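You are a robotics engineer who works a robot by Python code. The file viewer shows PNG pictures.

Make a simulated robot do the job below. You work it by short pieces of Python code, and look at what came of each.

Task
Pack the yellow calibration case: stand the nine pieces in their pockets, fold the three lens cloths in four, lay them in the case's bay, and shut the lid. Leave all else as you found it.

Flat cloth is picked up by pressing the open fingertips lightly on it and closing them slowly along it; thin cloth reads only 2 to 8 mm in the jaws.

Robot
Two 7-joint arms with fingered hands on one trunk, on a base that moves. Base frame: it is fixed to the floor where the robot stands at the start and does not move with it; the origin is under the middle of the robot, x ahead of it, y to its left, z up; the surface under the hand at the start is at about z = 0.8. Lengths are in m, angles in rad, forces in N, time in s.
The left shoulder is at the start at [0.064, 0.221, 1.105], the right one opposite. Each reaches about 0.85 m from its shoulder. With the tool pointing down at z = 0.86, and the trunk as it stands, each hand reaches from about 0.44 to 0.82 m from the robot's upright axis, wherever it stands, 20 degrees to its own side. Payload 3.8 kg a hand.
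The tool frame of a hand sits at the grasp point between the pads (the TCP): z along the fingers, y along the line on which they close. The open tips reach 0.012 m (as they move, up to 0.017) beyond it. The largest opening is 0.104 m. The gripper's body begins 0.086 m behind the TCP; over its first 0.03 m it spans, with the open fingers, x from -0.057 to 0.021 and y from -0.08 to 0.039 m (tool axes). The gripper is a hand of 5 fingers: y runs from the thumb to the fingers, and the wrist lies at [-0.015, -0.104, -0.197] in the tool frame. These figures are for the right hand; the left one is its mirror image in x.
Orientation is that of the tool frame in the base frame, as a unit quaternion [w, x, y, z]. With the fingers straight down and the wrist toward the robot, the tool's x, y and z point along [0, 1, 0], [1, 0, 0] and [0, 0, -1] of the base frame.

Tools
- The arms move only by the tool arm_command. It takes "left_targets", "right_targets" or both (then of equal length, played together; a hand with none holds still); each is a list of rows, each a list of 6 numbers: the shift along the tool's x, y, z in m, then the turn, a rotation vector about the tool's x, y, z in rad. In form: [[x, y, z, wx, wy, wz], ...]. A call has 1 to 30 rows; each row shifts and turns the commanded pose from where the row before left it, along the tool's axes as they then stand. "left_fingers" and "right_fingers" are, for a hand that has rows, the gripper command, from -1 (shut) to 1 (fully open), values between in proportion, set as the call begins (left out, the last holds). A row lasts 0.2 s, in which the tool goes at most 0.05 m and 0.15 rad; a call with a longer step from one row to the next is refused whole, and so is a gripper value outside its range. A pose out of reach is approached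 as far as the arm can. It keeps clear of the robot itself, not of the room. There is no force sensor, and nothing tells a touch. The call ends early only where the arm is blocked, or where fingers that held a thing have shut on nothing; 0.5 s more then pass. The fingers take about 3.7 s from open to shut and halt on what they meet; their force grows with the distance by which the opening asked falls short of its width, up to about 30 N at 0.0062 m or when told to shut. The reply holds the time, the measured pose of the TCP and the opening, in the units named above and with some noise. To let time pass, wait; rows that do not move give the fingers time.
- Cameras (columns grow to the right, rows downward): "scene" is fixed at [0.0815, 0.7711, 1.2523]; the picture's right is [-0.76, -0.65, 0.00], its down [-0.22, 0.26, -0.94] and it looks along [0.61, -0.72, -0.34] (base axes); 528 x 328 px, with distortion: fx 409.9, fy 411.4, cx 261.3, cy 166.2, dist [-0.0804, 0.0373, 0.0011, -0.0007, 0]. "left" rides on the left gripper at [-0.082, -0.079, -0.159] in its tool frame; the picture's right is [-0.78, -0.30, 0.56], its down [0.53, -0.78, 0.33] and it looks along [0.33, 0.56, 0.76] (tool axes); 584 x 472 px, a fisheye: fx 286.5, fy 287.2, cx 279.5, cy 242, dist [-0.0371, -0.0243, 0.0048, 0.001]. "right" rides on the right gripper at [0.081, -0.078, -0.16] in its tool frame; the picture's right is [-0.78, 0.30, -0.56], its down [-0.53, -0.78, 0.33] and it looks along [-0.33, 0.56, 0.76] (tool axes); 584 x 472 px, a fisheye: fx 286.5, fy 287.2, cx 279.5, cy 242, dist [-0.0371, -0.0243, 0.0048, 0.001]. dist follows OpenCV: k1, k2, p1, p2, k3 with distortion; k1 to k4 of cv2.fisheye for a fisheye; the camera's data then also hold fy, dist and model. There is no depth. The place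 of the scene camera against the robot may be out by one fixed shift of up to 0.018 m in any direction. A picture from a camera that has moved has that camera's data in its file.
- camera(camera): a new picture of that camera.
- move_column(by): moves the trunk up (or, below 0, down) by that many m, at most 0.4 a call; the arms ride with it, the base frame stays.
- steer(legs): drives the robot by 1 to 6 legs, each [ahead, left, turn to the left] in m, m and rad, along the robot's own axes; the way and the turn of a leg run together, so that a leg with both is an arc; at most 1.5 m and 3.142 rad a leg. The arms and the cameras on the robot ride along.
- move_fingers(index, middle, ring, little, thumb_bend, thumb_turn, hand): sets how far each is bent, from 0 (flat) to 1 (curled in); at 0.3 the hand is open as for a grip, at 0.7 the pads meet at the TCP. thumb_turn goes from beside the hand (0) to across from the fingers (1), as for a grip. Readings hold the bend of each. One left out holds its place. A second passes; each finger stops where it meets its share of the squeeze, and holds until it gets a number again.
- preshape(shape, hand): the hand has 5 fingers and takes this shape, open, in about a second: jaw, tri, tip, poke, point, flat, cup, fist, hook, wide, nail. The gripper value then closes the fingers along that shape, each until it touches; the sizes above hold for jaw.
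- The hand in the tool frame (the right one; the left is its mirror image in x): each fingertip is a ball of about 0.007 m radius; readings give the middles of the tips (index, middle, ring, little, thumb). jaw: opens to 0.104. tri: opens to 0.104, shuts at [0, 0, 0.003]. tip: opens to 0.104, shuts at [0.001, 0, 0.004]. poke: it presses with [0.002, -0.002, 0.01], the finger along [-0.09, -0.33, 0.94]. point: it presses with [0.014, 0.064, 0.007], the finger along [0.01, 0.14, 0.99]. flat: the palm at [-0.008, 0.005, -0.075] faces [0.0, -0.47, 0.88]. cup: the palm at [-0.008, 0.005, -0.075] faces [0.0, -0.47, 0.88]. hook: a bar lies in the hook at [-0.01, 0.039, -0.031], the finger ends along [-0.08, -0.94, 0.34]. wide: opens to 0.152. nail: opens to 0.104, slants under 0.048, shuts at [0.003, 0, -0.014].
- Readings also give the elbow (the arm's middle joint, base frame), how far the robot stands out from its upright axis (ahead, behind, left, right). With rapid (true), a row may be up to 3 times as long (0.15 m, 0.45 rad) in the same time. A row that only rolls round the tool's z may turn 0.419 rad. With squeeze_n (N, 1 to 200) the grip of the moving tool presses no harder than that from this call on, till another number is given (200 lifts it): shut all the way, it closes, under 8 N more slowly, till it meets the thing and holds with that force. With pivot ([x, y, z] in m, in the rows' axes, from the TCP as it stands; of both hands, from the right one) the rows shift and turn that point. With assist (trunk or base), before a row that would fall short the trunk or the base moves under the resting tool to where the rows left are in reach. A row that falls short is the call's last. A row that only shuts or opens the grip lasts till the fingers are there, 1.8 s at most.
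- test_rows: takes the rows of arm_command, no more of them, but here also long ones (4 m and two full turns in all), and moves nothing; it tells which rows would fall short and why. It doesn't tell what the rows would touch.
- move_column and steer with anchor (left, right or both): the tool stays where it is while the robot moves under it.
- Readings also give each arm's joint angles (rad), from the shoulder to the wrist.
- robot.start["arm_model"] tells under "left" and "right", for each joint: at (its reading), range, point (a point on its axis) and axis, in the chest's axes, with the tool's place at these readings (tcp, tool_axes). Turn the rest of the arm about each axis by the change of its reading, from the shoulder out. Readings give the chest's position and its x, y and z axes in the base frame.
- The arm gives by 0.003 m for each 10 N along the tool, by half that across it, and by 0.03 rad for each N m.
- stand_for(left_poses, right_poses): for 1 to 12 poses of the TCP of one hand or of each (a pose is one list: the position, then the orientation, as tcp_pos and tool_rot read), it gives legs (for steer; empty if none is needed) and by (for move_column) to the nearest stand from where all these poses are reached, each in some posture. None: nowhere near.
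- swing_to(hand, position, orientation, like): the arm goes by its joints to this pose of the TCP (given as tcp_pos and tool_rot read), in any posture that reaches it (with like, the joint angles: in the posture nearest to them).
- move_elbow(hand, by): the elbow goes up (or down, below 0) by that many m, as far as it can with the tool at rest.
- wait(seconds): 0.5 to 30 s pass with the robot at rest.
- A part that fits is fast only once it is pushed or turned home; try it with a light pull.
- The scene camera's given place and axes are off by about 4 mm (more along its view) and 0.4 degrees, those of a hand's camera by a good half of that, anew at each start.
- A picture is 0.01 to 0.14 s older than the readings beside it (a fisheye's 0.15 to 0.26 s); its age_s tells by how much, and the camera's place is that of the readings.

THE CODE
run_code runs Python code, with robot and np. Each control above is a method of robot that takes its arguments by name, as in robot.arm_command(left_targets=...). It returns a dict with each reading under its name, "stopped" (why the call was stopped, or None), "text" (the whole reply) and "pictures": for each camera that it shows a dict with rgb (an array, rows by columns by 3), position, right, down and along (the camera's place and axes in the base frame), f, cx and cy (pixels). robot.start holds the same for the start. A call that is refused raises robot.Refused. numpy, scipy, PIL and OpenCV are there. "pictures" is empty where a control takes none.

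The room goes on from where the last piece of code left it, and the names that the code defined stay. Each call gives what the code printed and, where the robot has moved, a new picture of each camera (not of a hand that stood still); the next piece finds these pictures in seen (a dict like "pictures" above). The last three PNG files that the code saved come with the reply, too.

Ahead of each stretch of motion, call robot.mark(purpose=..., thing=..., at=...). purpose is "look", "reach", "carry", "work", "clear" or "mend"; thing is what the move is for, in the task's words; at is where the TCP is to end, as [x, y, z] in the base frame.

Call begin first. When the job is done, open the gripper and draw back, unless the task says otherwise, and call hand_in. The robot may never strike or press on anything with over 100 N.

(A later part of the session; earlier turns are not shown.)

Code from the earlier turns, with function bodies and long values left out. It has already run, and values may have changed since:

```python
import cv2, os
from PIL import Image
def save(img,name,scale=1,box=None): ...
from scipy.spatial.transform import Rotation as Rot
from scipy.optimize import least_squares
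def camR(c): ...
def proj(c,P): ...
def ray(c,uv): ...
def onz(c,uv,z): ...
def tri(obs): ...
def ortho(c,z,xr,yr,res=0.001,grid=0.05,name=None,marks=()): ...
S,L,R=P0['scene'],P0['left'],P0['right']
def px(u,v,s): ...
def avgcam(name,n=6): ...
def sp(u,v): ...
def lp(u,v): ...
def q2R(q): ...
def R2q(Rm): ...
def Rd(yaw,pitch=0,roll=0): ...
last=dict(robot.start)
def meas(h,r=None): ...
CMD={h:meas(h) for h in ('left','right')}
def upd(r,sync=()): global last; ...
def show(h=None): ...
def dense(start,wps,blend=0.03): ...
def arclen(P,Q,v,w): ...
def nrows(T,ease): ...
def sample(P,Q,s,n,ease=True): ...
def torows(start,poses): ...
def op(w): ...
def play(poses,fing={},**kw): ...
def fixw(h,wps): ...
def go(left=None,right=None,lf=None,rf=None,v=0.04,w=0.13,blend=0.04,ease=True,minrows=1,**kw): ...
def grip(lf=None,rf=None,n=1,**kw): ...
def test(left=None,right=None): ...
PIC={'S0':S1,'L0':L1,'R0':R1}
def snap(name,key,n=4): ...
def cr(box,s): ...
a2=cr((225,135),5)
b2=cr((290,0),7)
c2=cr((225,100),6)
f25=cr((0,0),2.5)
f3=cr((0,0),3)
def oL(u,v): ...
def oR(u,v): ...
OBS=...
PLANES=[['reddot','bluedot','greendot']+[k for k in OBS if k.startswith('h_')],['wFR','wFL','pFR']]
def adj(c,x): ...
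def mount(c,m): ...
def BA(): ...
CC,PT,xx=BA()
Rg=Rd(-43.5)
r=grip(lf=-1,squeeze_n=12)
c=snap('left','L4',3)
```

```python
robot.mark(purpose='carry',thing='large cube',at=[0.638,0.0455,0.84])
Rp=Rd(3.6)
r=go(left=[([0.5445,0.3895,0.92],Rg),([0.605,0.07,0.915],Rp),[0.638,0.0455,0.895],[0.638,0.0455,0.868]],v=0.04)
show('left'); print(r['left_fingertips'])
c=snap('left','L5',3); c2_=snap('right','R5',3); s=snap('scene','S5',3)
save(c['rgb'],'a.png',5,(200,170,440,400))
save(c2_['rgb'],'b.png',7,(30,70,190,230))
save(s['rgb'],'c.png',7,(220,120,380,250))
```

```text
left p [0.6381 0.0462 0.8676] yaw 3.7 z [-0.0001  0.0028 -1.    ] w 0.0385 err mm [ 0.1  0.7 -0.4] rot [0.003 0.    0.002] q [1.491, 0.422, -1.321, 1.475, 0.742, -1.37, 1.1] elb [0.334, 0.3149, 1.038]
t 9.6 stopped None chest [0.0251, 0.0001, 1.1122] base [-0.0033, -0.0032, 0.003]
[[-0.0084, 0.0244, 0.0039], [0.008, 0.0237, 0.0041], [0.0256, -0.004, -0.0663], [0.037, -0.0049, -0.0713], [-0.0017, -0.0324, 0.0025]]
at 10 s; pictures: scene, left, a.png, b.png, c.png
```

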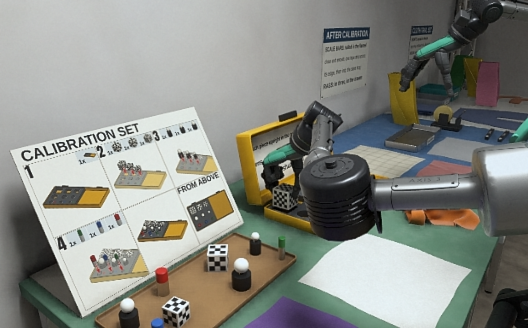

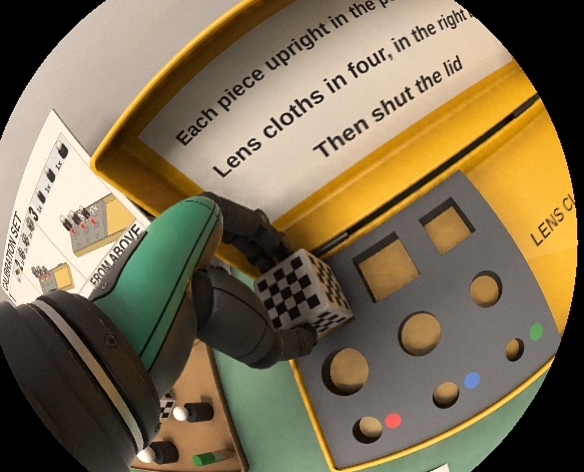

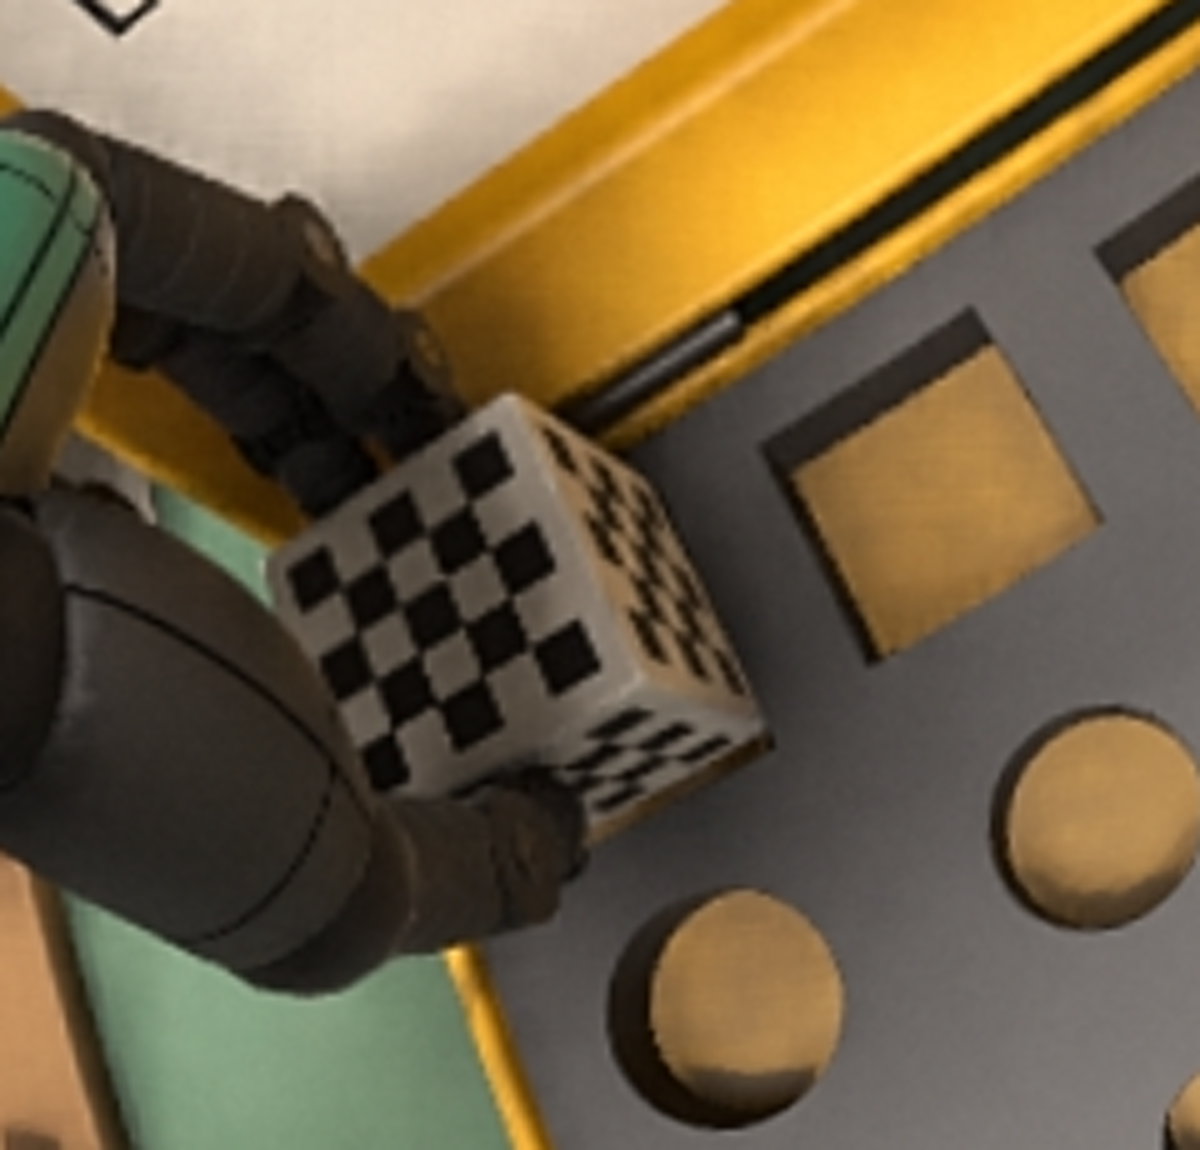

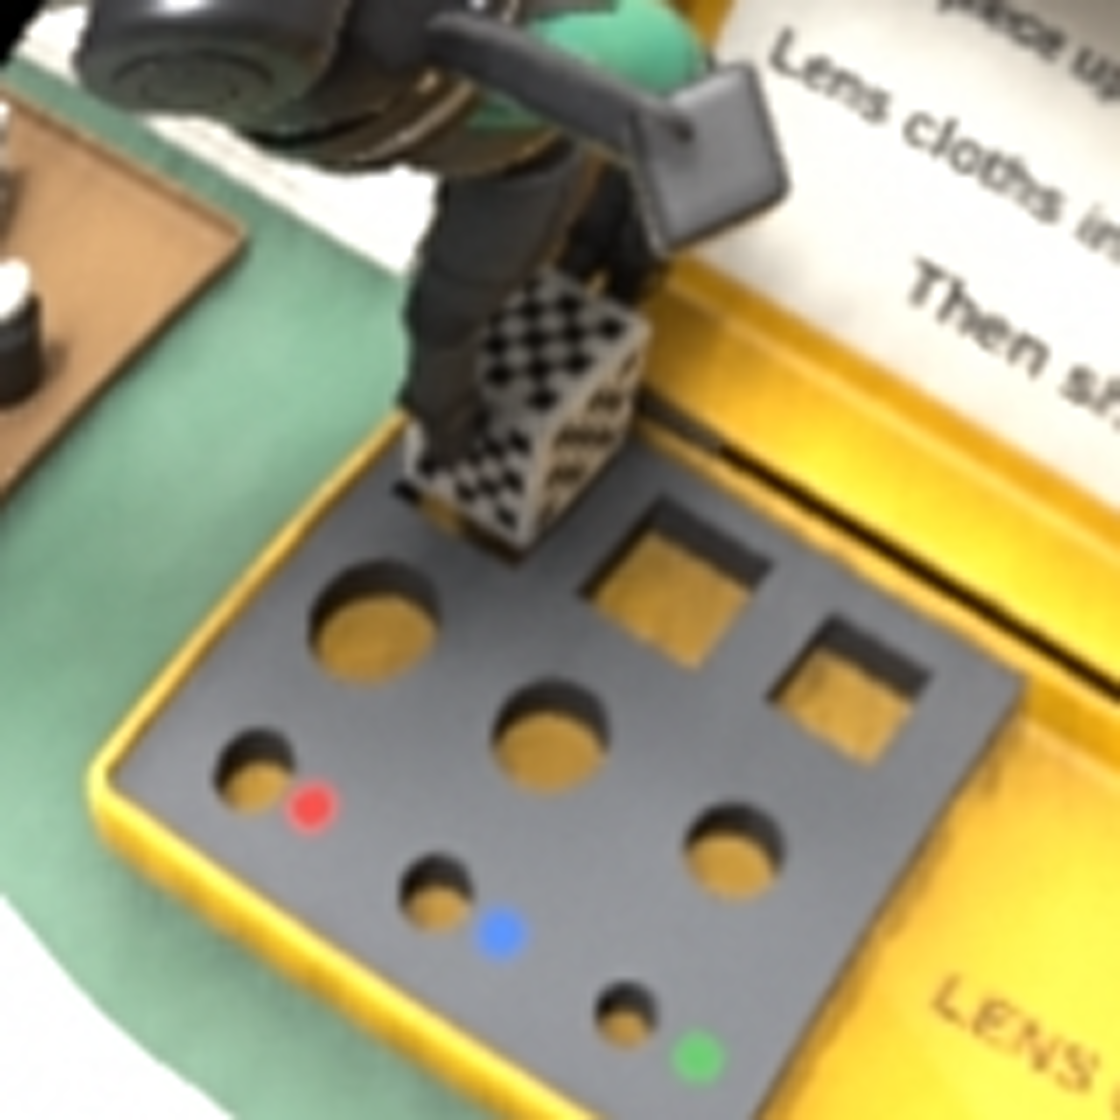

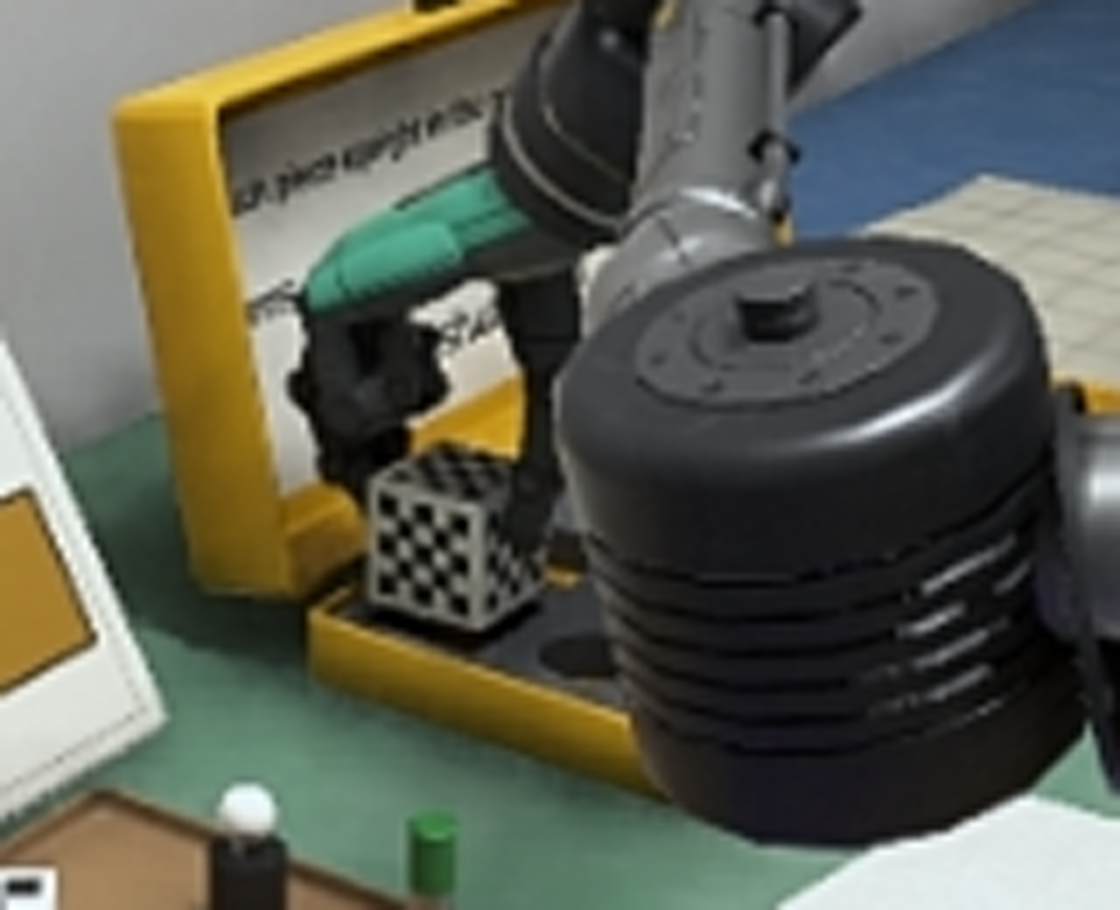

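```python
from scipy.ndimage import map_coordinates
ZF=0.819; CY=np.radians(3.75); C0=np.array([0.5809,-0.0215,ZF])
Rc=Rot.from_rotvec([0,0,CY]).as_matrix()
HO={'c3':['s',0.0583,0.0633,0.049],'c2':['s',0.0583,0.0,0.0415],'c1':['s',0.0583,-0.0593,0.035],
    'p3':['c',0,0.0633,0.038],'p2':['c',0,0,0.032],'p1':['c',0,-0.0593,0.026],
    'red':['c',-0.0522,0.0633,0.024],'blue':['c',-0.0522,0,0.020],'green':['c',-0.0522,-0.0593,0.016],
    'dr':['c',-0.0519,0.0418,0.013],'db':['c',-0.0521,-0.0215,0.013],'dg':['c',-0.0523,-0.0807,0.013]}
def hole(n): return C0+Rc@np.array([HO[n][1],HO[n][2],0])
def outline(h,N=24):
    k,a,b,d=h
    if k=='c':
        t=np.arange(N)*2*np.pi/N; n=np.c_[np.cos(t),np.sin(t),0*t]; p=n*d/2
    else:
        s=np.linspace(-0.38,0.38,N//4)*d; p=[];n=[]
        for nx,ny in ((1,0),(0,1),(-1,0),(0,-1)):
            for x in s: p.append([nx*d/2-ny*x,ny*d/2+nx*x,0]); n.append([nx,ny,0])
        p=np.array(p);n=np.array(n,float)
    return C0+(p+[a,b,0])@Rc.T,n@Rc.T
def samp(c,uv):
    im=c['rgb'].astype(np.float32)
    return np.stack([map_coordinates(im[...,j],[uv[...,1],uv[...,0]],order=1) for j in range(3)],-1)
def edges(c,names,w=0.003):
    out=[]
    for n in names:
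        p,nn=outline(HO[n]); s=np.linspace(w,-w,31)
        uv=proj(c,p[:,None]+nn[:,None]*s[None,:,None]); col=samp(c,uv)
        for i in range(len(p)):
            if uv[i].min()<2 or uv[i,:,0].max()>581 or uv[i,:,1].max()>469: continue
            ref=col[i,:3].mean(0)
            if ref.mean()<45 or ref.mean()>185 or np.ptp(ref)>0.25*ref.mean(): continue
            d=np.linalg.norm(col[i]-ref,axis=1); 
            if d.max()<28: continue
            g=np.linalg.norm(np.diff(col[i],axis=0),axis=1); j0=np.argmax(d>14)
            j1=min(len(d)-1,j0+max(3,int(2.0/ (np.linalg.norm(uv[i,1]-uv[i,0])+1e-9))))
            th=d[j0:j1+1].max()/2; j=np.argmax(d>th)
            if j<2 or th<12: continue
            f=(th-d[j-1])/(d[j]-d[j-1]); out.append((n,i,uv[i,j-1]*(1-f)+uv[i,j]*f))
    return out
def edgeres(c,E,H=None):
    H=H or HO; O={n:outline(H[n]) for n in {e[0] for e in E}}
    X=onz(c,np.array([e[2] for e in E]),ZF)
    return np.array([(X[j]-O[n][0][i])@O[n][1][i] for j,(n,i,uv) in enumerate(E)])
ML=xx[:6].copy(); MR=xx[6:12].copy()
def loc(c,names=None,verbose=True,pr=(0.004,0.006)):
    c0=mount(c,ML if c.get('hand','left')=='left' else MR); x=np.zeros(6)
    for w in (0.005,0.003,0.0025):
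        E=edges(adj(c0,x),names or list(HO),w)
        s=least_squares(lambda x:np.r_[edgeres(adj(c0,x),E)/0.0003,x[:3]/pr[0],x[3:]/pr[1]],x,loss='cauchy',x_scale=0.003); x=s.x
    if verbose: print('loc',x,len(E),'med res mm',np.median(abs(edgeres(adj(c0,x),E)))*1000)
    return adj(c0,x),E
def draw(c,polys,box,s,name,gain=1.0):
    x0,y0,x1,y1=box; im=cv2.resize(c['rgb'][y0:y1,x0:x1],None,fx=s,fy=s,interpolation=cv2.INTER_CUBIC)
    im=np.clip(im.astype(float)*gain,0,255).astype(np.uint8)
    for P,col in polys:
        uv=(proj(c,np.array(P))-[x0,y0]+0.5)*s-0.5
        for u,v in uv.reshape(-1,2): cv2.circle(im,(int(round(u)),int(round(v))),1,col,-1)
    Image.fromarray(im).save(name)
cl,E=loc(PIC['L5'],[n for n in HO if n!='c3'])
for n in HO:
    e=[x for x in E if x[0]==n]
    if len(e)>8:
        s=least_squares(lambda x:edgeres(cl,e,{n:[HO[n][0],*x]})/0.0003,HO[n][1:],loss='cauchy',x_scale=0.001); print(n,len(e),s.x,s.x-HO[n][1:])
draw(cl,[(outline(HO[n],48)[0],(255,0,255)) for n in HO],(240,170,570,460),4,'a.png',1.4)
```

```text
loc [ 0.0023  0.0019  0.0005 -0.0118  0.0103 -0.0016] 263 med res mm 0.21627398588511607
c2 24 [ 0.0584 -0.0003  0.0419] [ 0.0001 -0.0003  0.0004]
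c1 24 [ 0.0583 -0.0591  0.0349] [-0.      0.0002 -0.0001]
p3 24 [0.0001 0.0631 0.0384] [ 0.0001 -0.0002  0.0004]
p2 24 [ 0.     -0.0002  0.0327] [ 0.     -0.0002  0.0007]
p1 24 [ 0.0001 -0.0592  0.0267] [0.0001 0.0001 0.0007]
red 23 [-0.052   0.063   0.0236] [ 0.0002 -0.0003 -0.0004]
blue 24 [-0.052  -0.0001  0.0203] [ 0.0002 -0.0001  0.0003]
green 24 [-0.0521 -0.0592  0.0167] [0.0001 0.0001 0.0007]
dr 24 [-0.0521  0.042   0.0131] [-0.0002  0.0002  0.0001]
db 24 [-0.0522 -0.0213  0.0126] [-0.0001  0.0002 -0.0004]
dg 24 [-0.0523 -0.0807  0.0128] [ 0.      0.     -0.0002]
at 10 s; pictures: a.png
```

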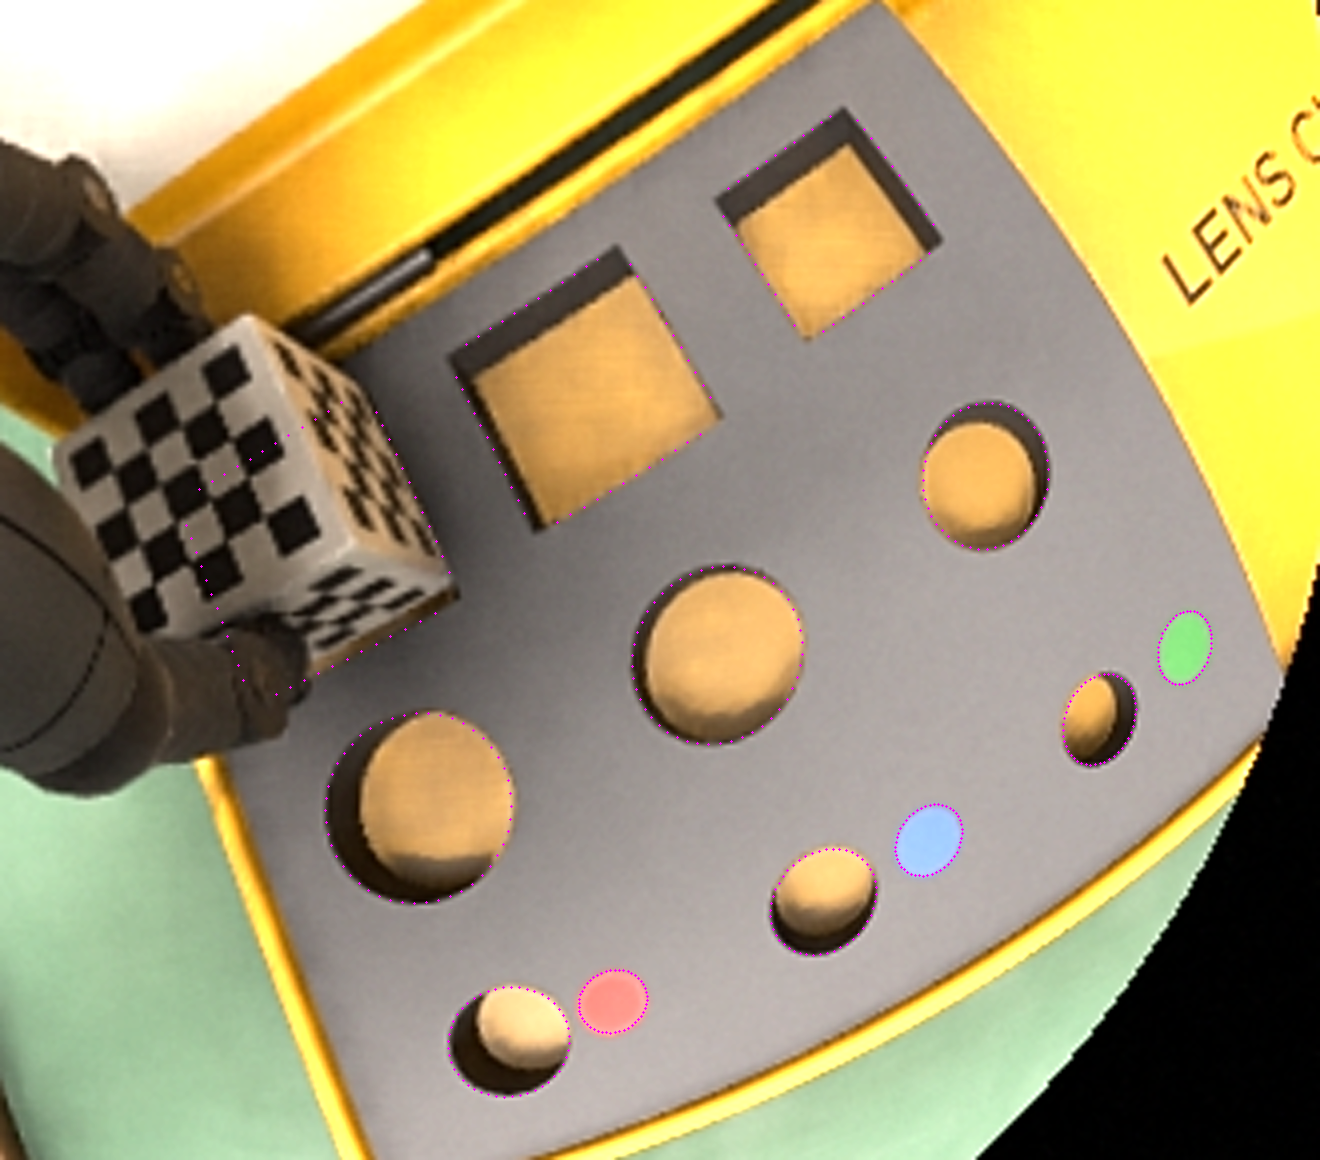

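```python
HO.update({'c3':['s',0.0583,0.0631,0.0495],'c2':['s',0.0583,-0.0002,0.0419],'c1':['s',0.0583,-0.0592,0.0349],
    'p3':['c',0,0.0631,0.0384],'p2':['c',0,-0.0002,0.0326],'p1':['c',0,-0.0592,0.0267],
    'red':['c',-0.0521,0.0631,0.0238],'blue':['c',-0.0521,-0.0002,0.0203],'green':['c',-0.0521,-0.0592,0.0167],
    'dr':['c',-0.0521,0.042,0.013],'db':['c',-0.0521,-0.0213,0.013],'dg':['c',-0.0521,-0.0807,0.013]})
cl,E=loc(PIC['L5'],[n for n in HO if n!='c3'])
cR,E=loc(PIC['R5'],[n for n in HO if n!='c3'])
a5=cr((200,170),5); b5=cr((30,70),7)
print('top centre',tri([(cl,a5(429,615)),(cR,b5(556,347))]),'pocket',hole('c3'))
print('top FR',tri([(cl,a5(645,680)),(cR,b5(546,427))]))
print('top BR',tri([(cl,a5(512,393)),(cR,b5(649,320))]))
print('bot FR',tri([(cl,a5(765,722)),(cR,b5(524,548))]))
for z in (0.873,0.875): print(z,onz(cl,a5(429,615),z), onz(cl,a5(483,461),z),onz(cl,a5(313,576),z),onz(cl,a5(567,657),z),onz(cl,a5(378,765),z))
def cube(c,s,yaw):
    Rz=Rot.from_euler('z',yaw,degrees=True).as_matrix(); t=np.linspace(-.5,.5,15); P=[]
    for a in (-.5,.5):
        for b in (-.5,.5):
            P+= [[x,a,b] for x in t]+[[a,x,b] for x in t]+[[a,b,x] for x in t]
    return np.array(c)+(np.array(P)*s-[0,0,s/2])@Rz.T
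X=onz(cl,a5(429,615),0.874)
draw(cl,[(cube(X,0.045,3.7),(0,255,0)),(outline(HO['c3'],48)[0],(255,0,255))],(230,220,380,370),7,'a.png',1.5)
```

```text
loc [ 0.0019  0.0014  0.0005 -0.0094  0.0087 -0.0014] 262 med res mm 0.09671700355918196
loc [ 0.0028 -0.0013 -0.0032 -0.0011  0.0008 -0.0015] 256 med res mm 0.1870240899669461
top centre (array([0.6285, 0.0318, 0.8867]), [4.5, 1.4]) pocket [0.6349 0.0453 0.819 ]
top FR (array([0.6114, 0.0146, 0.8815]), [1.4, 0.4])
top BR (array([0.6471, 0.0142, 0.8908]), [0.2, 0.1])
bot FR (array([0.614 , 0.0177, 0.8289]), [1.0, 0.3])
0.873 [0.635  0.0419 0.873 ] [0.6511 0.0278 0.873 ] [0.6483 0.0576 0.873 ] [0.6214 0.0253 0.873 ] [0.619  0.0552 0.873 ]
0.875 [0.6341 0.0409 0.875 ] [0.65  0.027 0.875] [0.6472 0.0564 0.875 ] [0.6206 0.0245 0.875 ] [0.6183 0.054  0.875 ]
at 10 s; pictures: a.png
```

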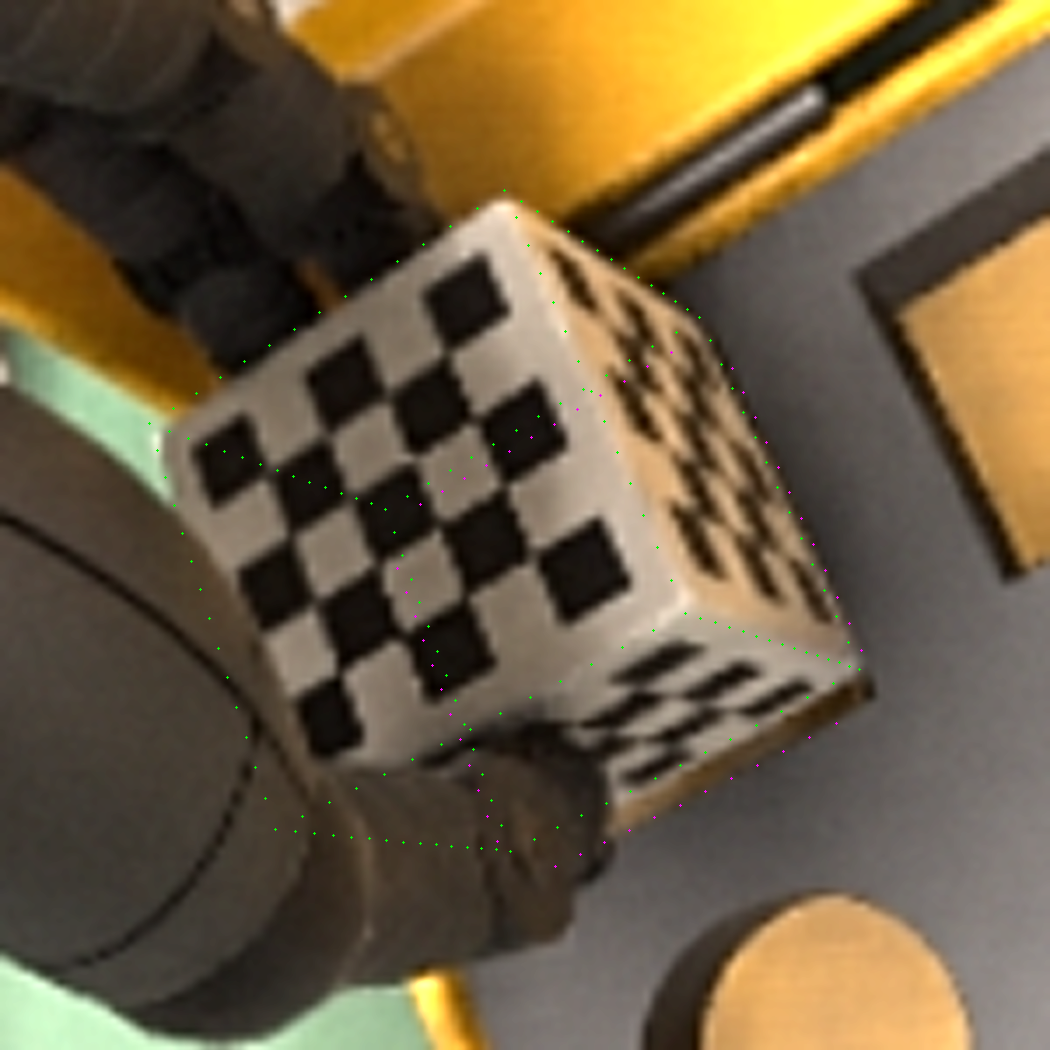

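```python
SC=lambda c: dict(CC['S0'],rgb=c['rgb'])
s5=SC(PIC['S5'])
draw(s5,[(cube(X,0.045,5),(0,255,0)),(outline(HO['c3'],48)[0],(255,0,255)),(outline(HO['p3'],48)[0],(255,0,255))],(255,170,315,225),18,'a.png',1.5)
draw(cR,[(cube(X,0.045,5),(0,255,0)),(outline(HO['c3'],48)[0],(255,0,255))],(75,95,140,160),16,'b.png',1.3)
```

```text
at 10 s; pictures: a.png, b.png
```

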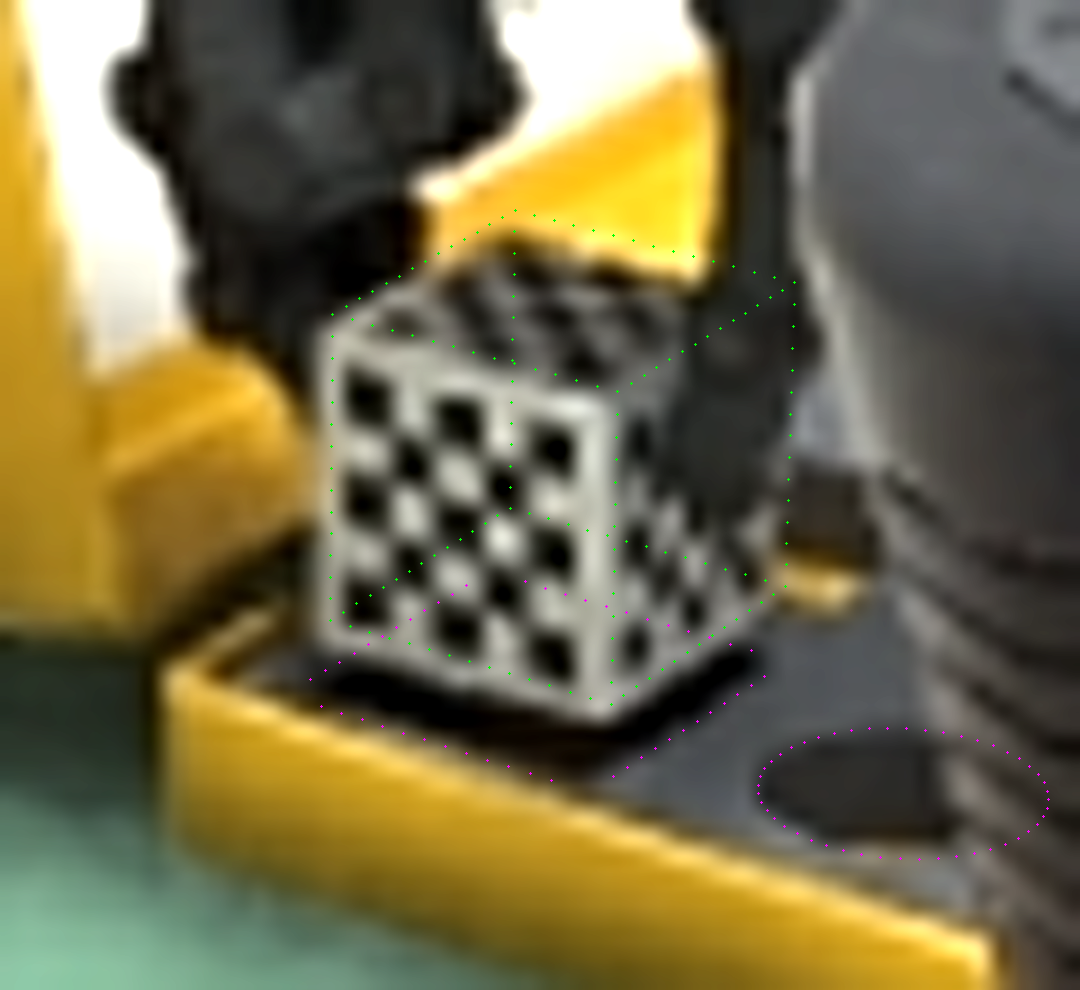

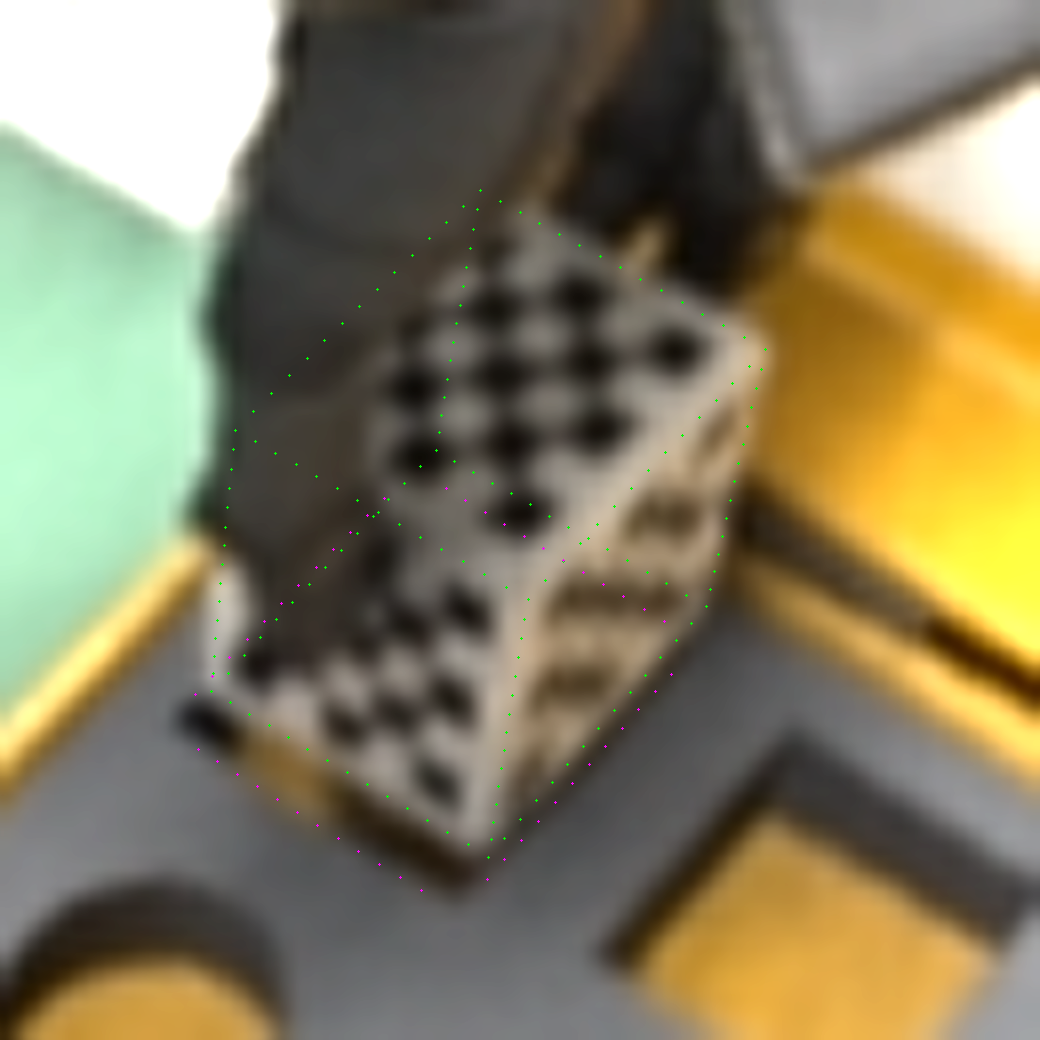

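```python
a4=cr((240,170),4)
for t,b in [((618,245),(635,275)),((843,107),(849,144)),((447,355),(474,381))]:
    T=onz(cl,a4(*t),ZF); v=ray(cl,a4(*b)); k=((T-cl['position'])[:2]@v[:2])/(v[:2]@v[:2]); print('floor',cl['position']+k*v)
p=CMD['left'][0]+[-0.0002,0.003,0]; Rp2=Rd(2.4)
r=go(left=[(p-[0,0,0.004],Rp2),[p[0],p[1],0.8415]],v=0.01,blend=0.004)
show('left'); print(r['left_fingertips'])
c=snap('left','L6',3)
cl,E=loc(PIC['L6'],[n for n in HO if n!='c3'])
draw(cl,[(outline(HO['c3'],48)[0],(255,0,255))],(230,220,380,370),7,'a.png',1.5)
```

```text
floor [ 0.6611 -0.0372  0.8016]
floor [ 0.661  -0.0931  0.8024]
floor [0.6585 0.0045 0.8005]
left p [0.6377 0.0492 0.8428] yaw 2.8 z [ 0.0014  0.0014 -1.    ] w 0.0386 err mm [-0.1  0.7  1.3] rot [ 0.001 -0.001  0.006] q [1.447, 0.435, -1.335, 1.471, 0.71, -1.318, 1.093] elb [0.33, 0.3179, 1.0259]
t 10.7 stopped None chest [0.0246, 0.0001, 1.1124] base [-0.0033, -0.0032, 0.003]
[[-0.0084, 0.0244, 0.0039], [0.008, 0.0237, 0.0041], [0.0256, -0.004, -0.0663], [0.037, -0.0049, -0.0713], [-0.0017, -0.0324, 0.0025]]
loc [ 0.002   0.0024  0.0006 -0.0096  0.0067 -0.0025] 259 med res mm 0.10259546861629949
at 11 s; pictures: scene, left, a.png
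```

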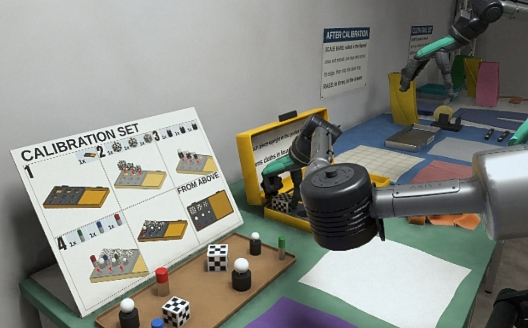

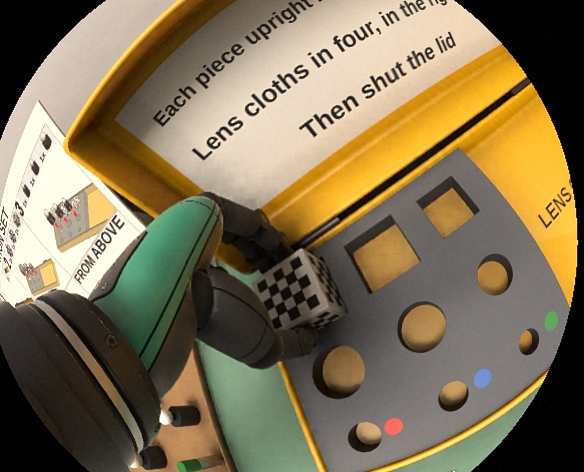

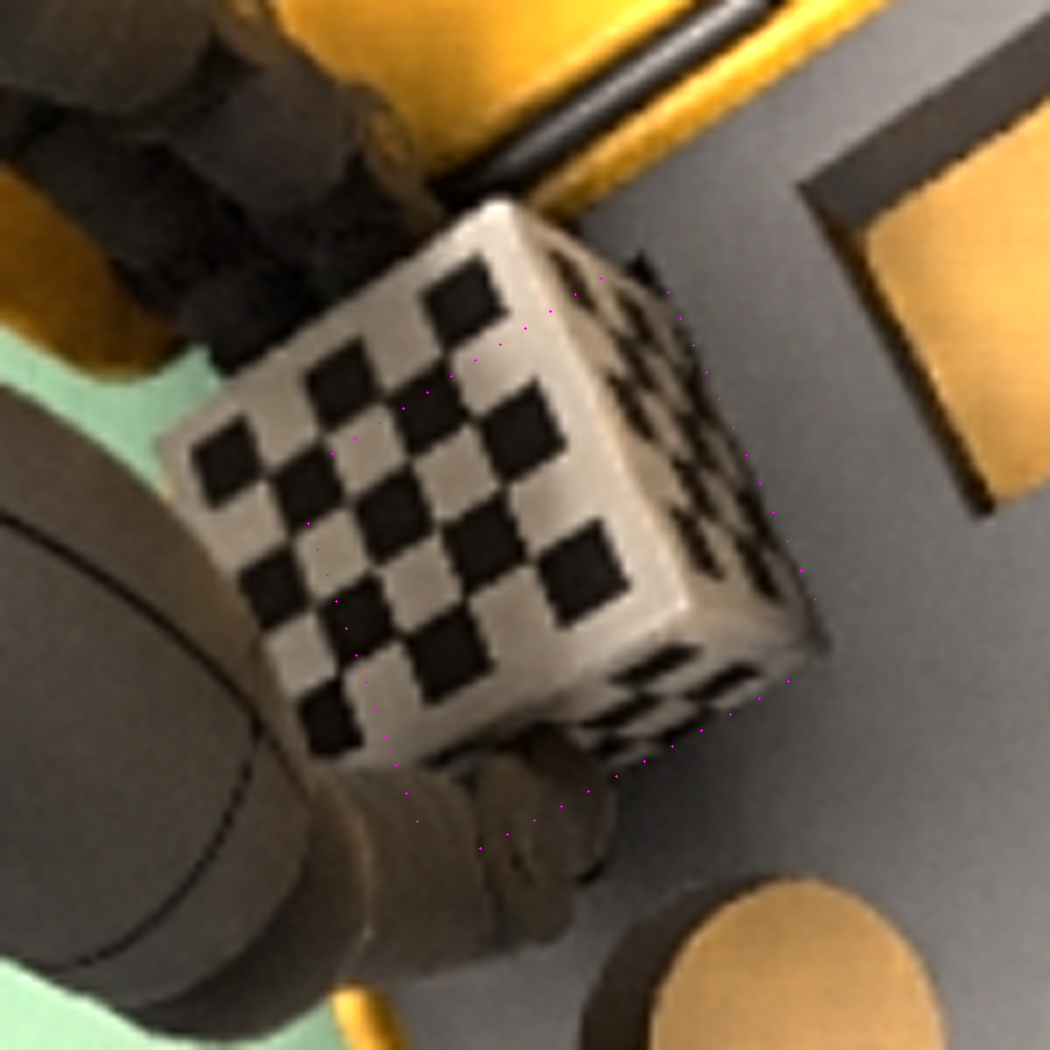

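```python
robot.mark(purpose='clear',thing='large cube',at=[0.63,0.05,0.90])
r=grip(lf=op(0.058))
p=CMD['left'][0]
robot.mark(purpose='reach',thing='medium cube',at=[0.5953,0.3096,0.8345])
Rg=Rd(-46.3); g=PT['c2'][:2]+0.002*Rg[:2,1]
r=go(left=[([p[0]-0.003,p[1],0.905],Rp2),([g[0]-0.01,g[1]-0.05,0.905],Rg),[g[0],g[1],0.885],[g[0],g[1],0.8345]],lf=op(0.06))
show('left')
c=snap('left','L7',2)
save(c['rgb'],'a.png',5,(200,170,400,400))
```

```text
left p [0.5983 0.3067 0.8349] yaw -46.2 z [ 0.0007 -0.0019 -1.    ] w 0.0615 err mm [-0.3  0.5  0.4] rot [-0.002 -0.001  0.002] q [1.248, 1.059, -1.068, 1.426, 1.674, -1.025, -0.6] elb [0.215, 0.463, 1.036]
t 15.2 stopped None chest [0.0249, 0.0001, 1.1124] base [-0.0033, -0.0032, 0.003]
at 15 s; pictures: scene, left, a.png
```

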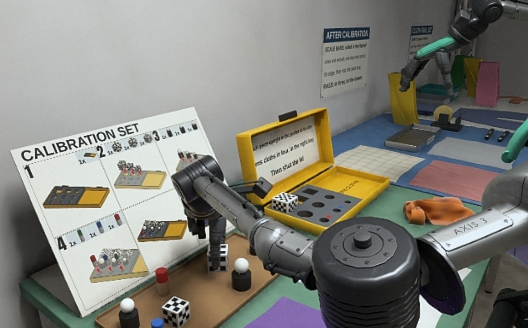

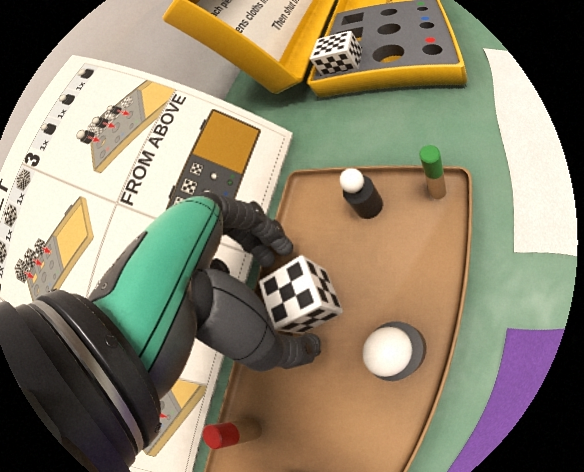

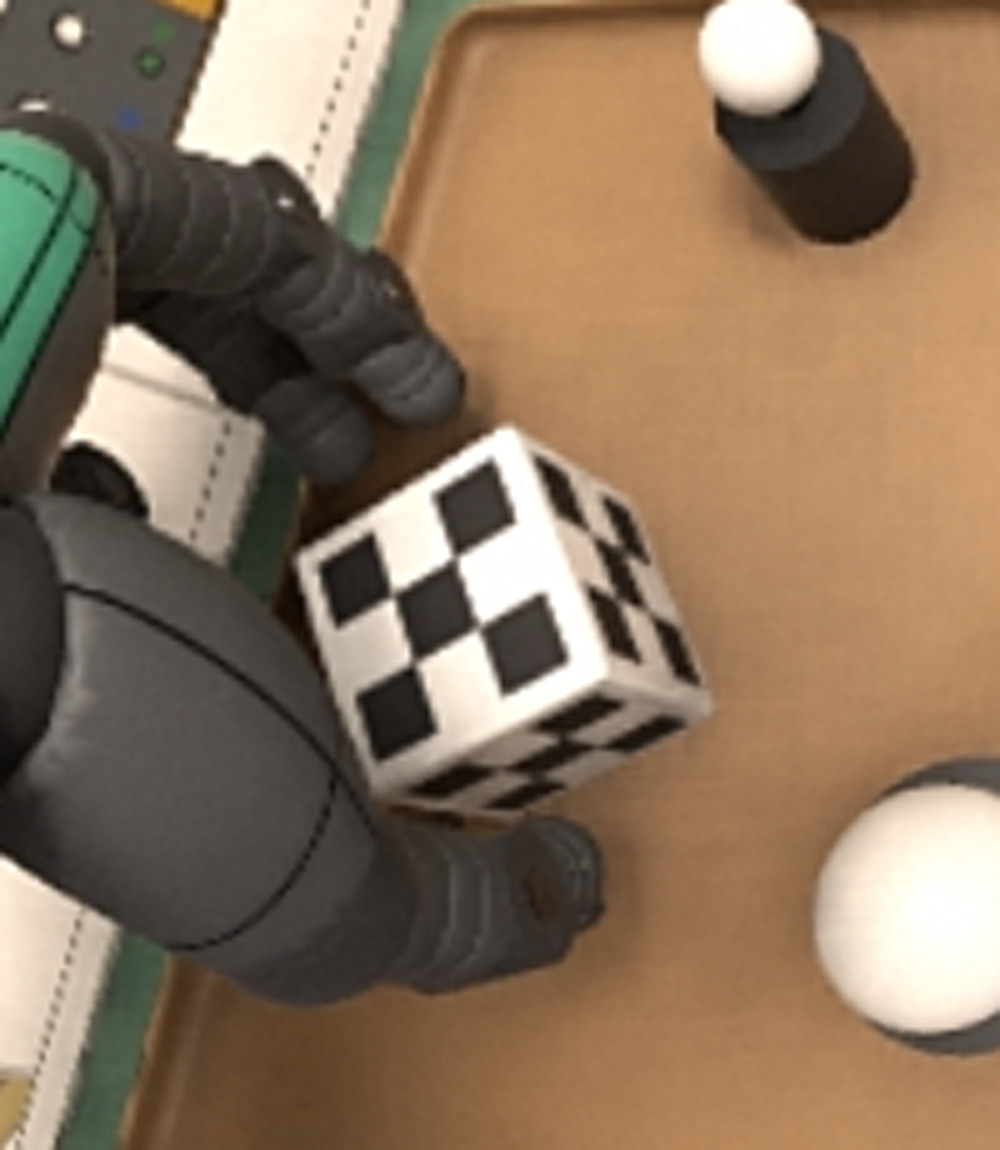

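```python
r=grip(lf=-1,squeeze_n=12); print(r['left_width'],r['left_fingertips'])
zg=r['left_tcp_pos'][2]
h=hole('c2')+[0.003,0.003,0]; Rp=Rd(3.0)
robot.mark(purpose='carry',thing='medium cube',at=[float(h[0]),float(h[1]),0.837])
r=go(left=[([g[0],g[1],0.905],Rg),([h[0]-0.02,h[1]+0.04,0.905],Rp),[h[0],h[1],0.89],[h[0],h[1],0.863]],v=0.04)
show('left'); print(r['left_fingertips'])
c=snap('left','L8',3); s=snap('scene','S8',2)
cl,E=loc(c,[n for n in HO if n not in('c3','c2')])
draw(cl,[(outline(HO['c2'],48)[0],(255,0,255))],(230,220,380,370),7,'a.png',1.5)
save(s['rgb'],'b.png',10,(255,160,345,240))
```

```text
0.0317 [[-0.0091, 0.021, 0.004], [0.0086, 0.0206, 0.0047], [0.0252, -0.0065, -0.0596], [0.0363, -0.0077, -0.0659], [-0.0002, -0.0281, 0.0026]]
left p [ 0.6419 -0.0145  0.8629] yaw 3.2 z [-0.0029  0.0027 -1.    ] w 0.0314 err mm [-0.2  0.4 -0.1] rot [0.003 0.003 0.004] q [1.51, 0.241, -1.353, 1.321, 0.717, -1.368, 1.131] elb [0.3469, 0.2632, 1.0398]
t 20.0 stopped None chest [0.025, 0.0001, 1.113] base [-0.0033, -0.0032, 0.003]
[[-0.0091, 0.021, 0.004], [0.0086, 0.0206, 0.0047], [0.0247, -0.0054, -0.0648], [0.0364, -0.0056, -0.0708], [-0.0002, -0.0281, 0.0026]]
loc [ 0.0016  0.0012  0.0013 -0.0099  0.006  -0.0009] 238 med res mm 0.11944285000260886
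at 20 s; pictures: scene, left, a.png, b.png
```

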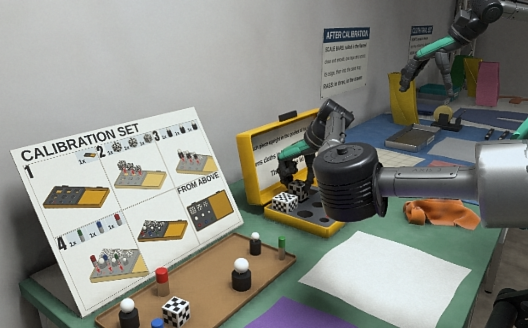

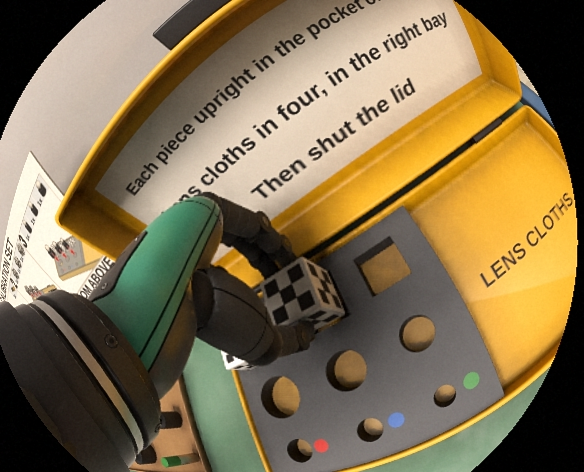

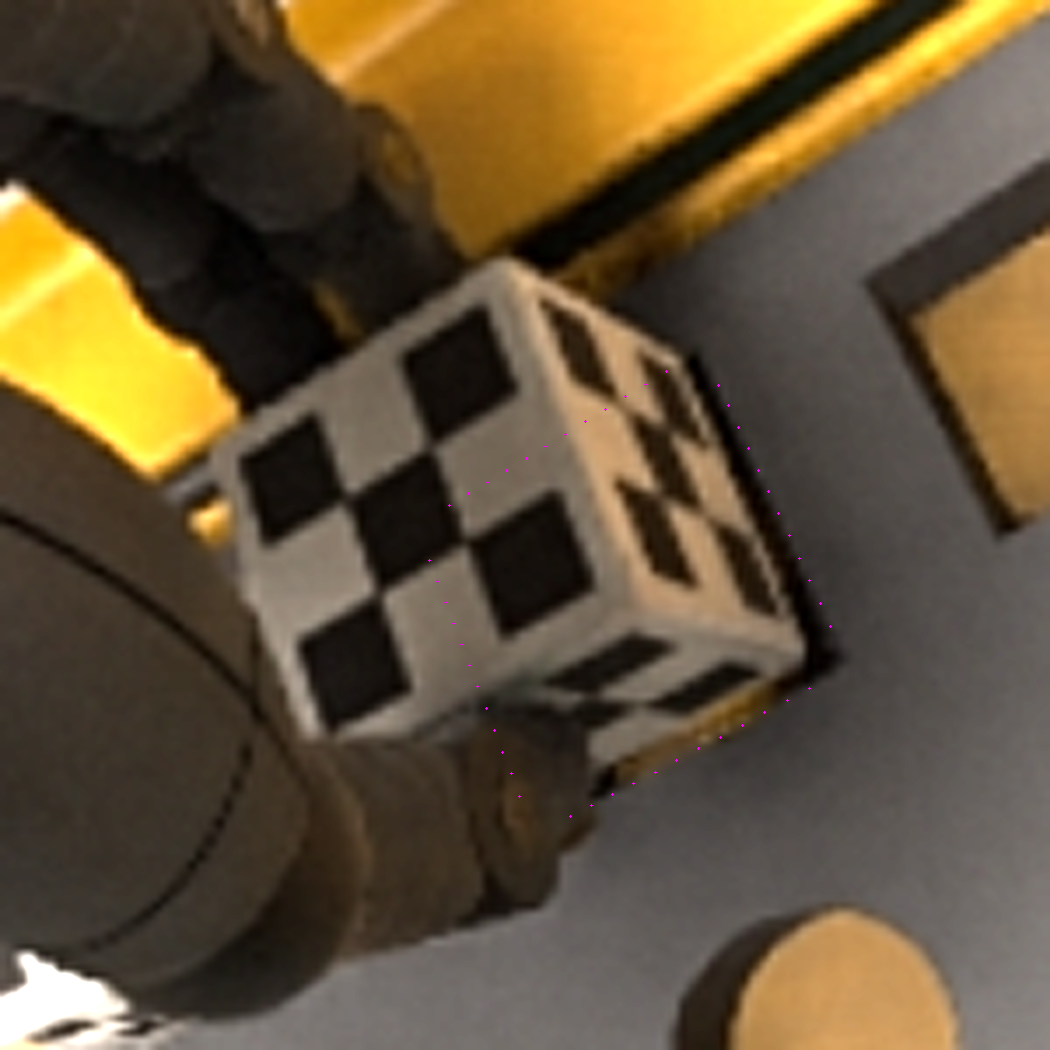

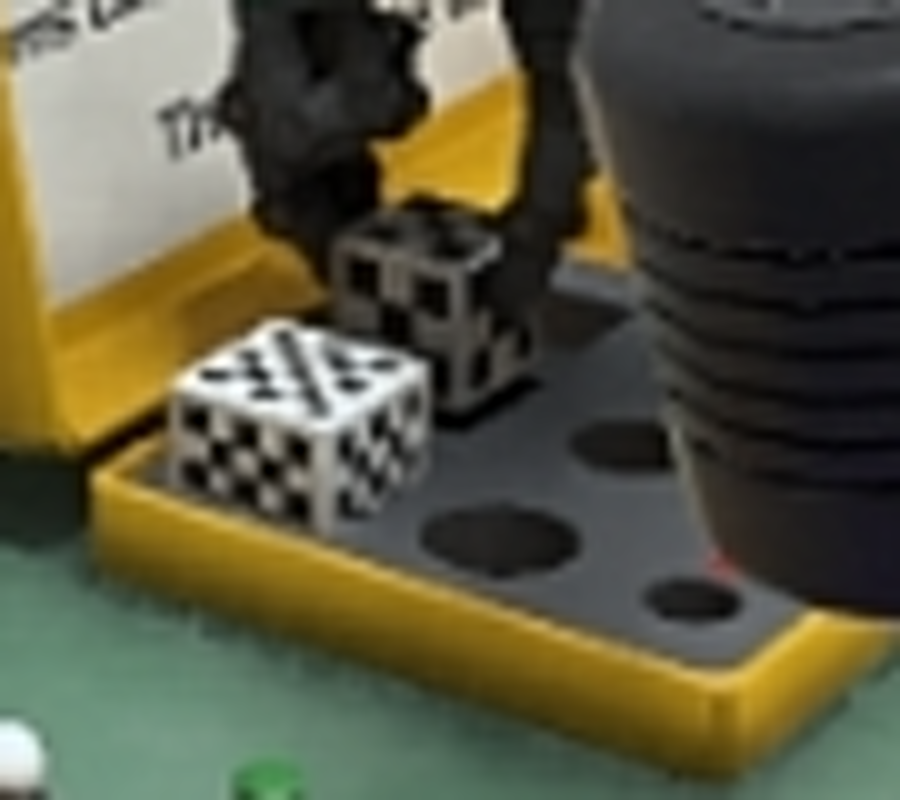

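```python
a7=cr((230,220),7)
zt=0.8374-zg+last['left_tcp_pos'][2]-0.0005
def cubefit(cl,pts,zt):
    Q=np.array([onz(cl,p,zt) for p in pts]) # BR,BL,FL,FR corner squares
    ya=np.degrees([np.arctan2(*(Q[0]-Q[3])[1::-1]),np.arctan2(*(Q[1]-Q[2])[1::-1]),np.arctan2(*(Q[1]-Q[0])[1::-1])-np.pi/2,np.arctan2(*(Q[2]-Q[3])[1::-1])-np.pi/2])
    return Q.mean(0),ya
X,ya=cubefit(cl,[a7(459,373),a7(289,478),a7(354,663),a7(532,562)],zt)
print(X,ya,hole('c2')-X)
draw(cl,[(cube(X,0.038,ya.mean()),(0,255,0)),(outline(HO['c2'],48)[0],(255,0,255))],(230,220,380,370),7,'a.png',1.5)
draw(SC(PIC['S8']),[(cube(X,0.038,ya.mean()),(0,255,0)),(outline(HO['c2'],48)[0],(255,0,255))],(270,165,330,220),18,'b.png',1.5)
```

```text
[ 0.639  -0.0181  0.8656] [2.8807 3.8202 3.0412 3.3688] [ 0.0001  0.0003 -0.0466]
at 20 s; pictures: a.png, b.png
```

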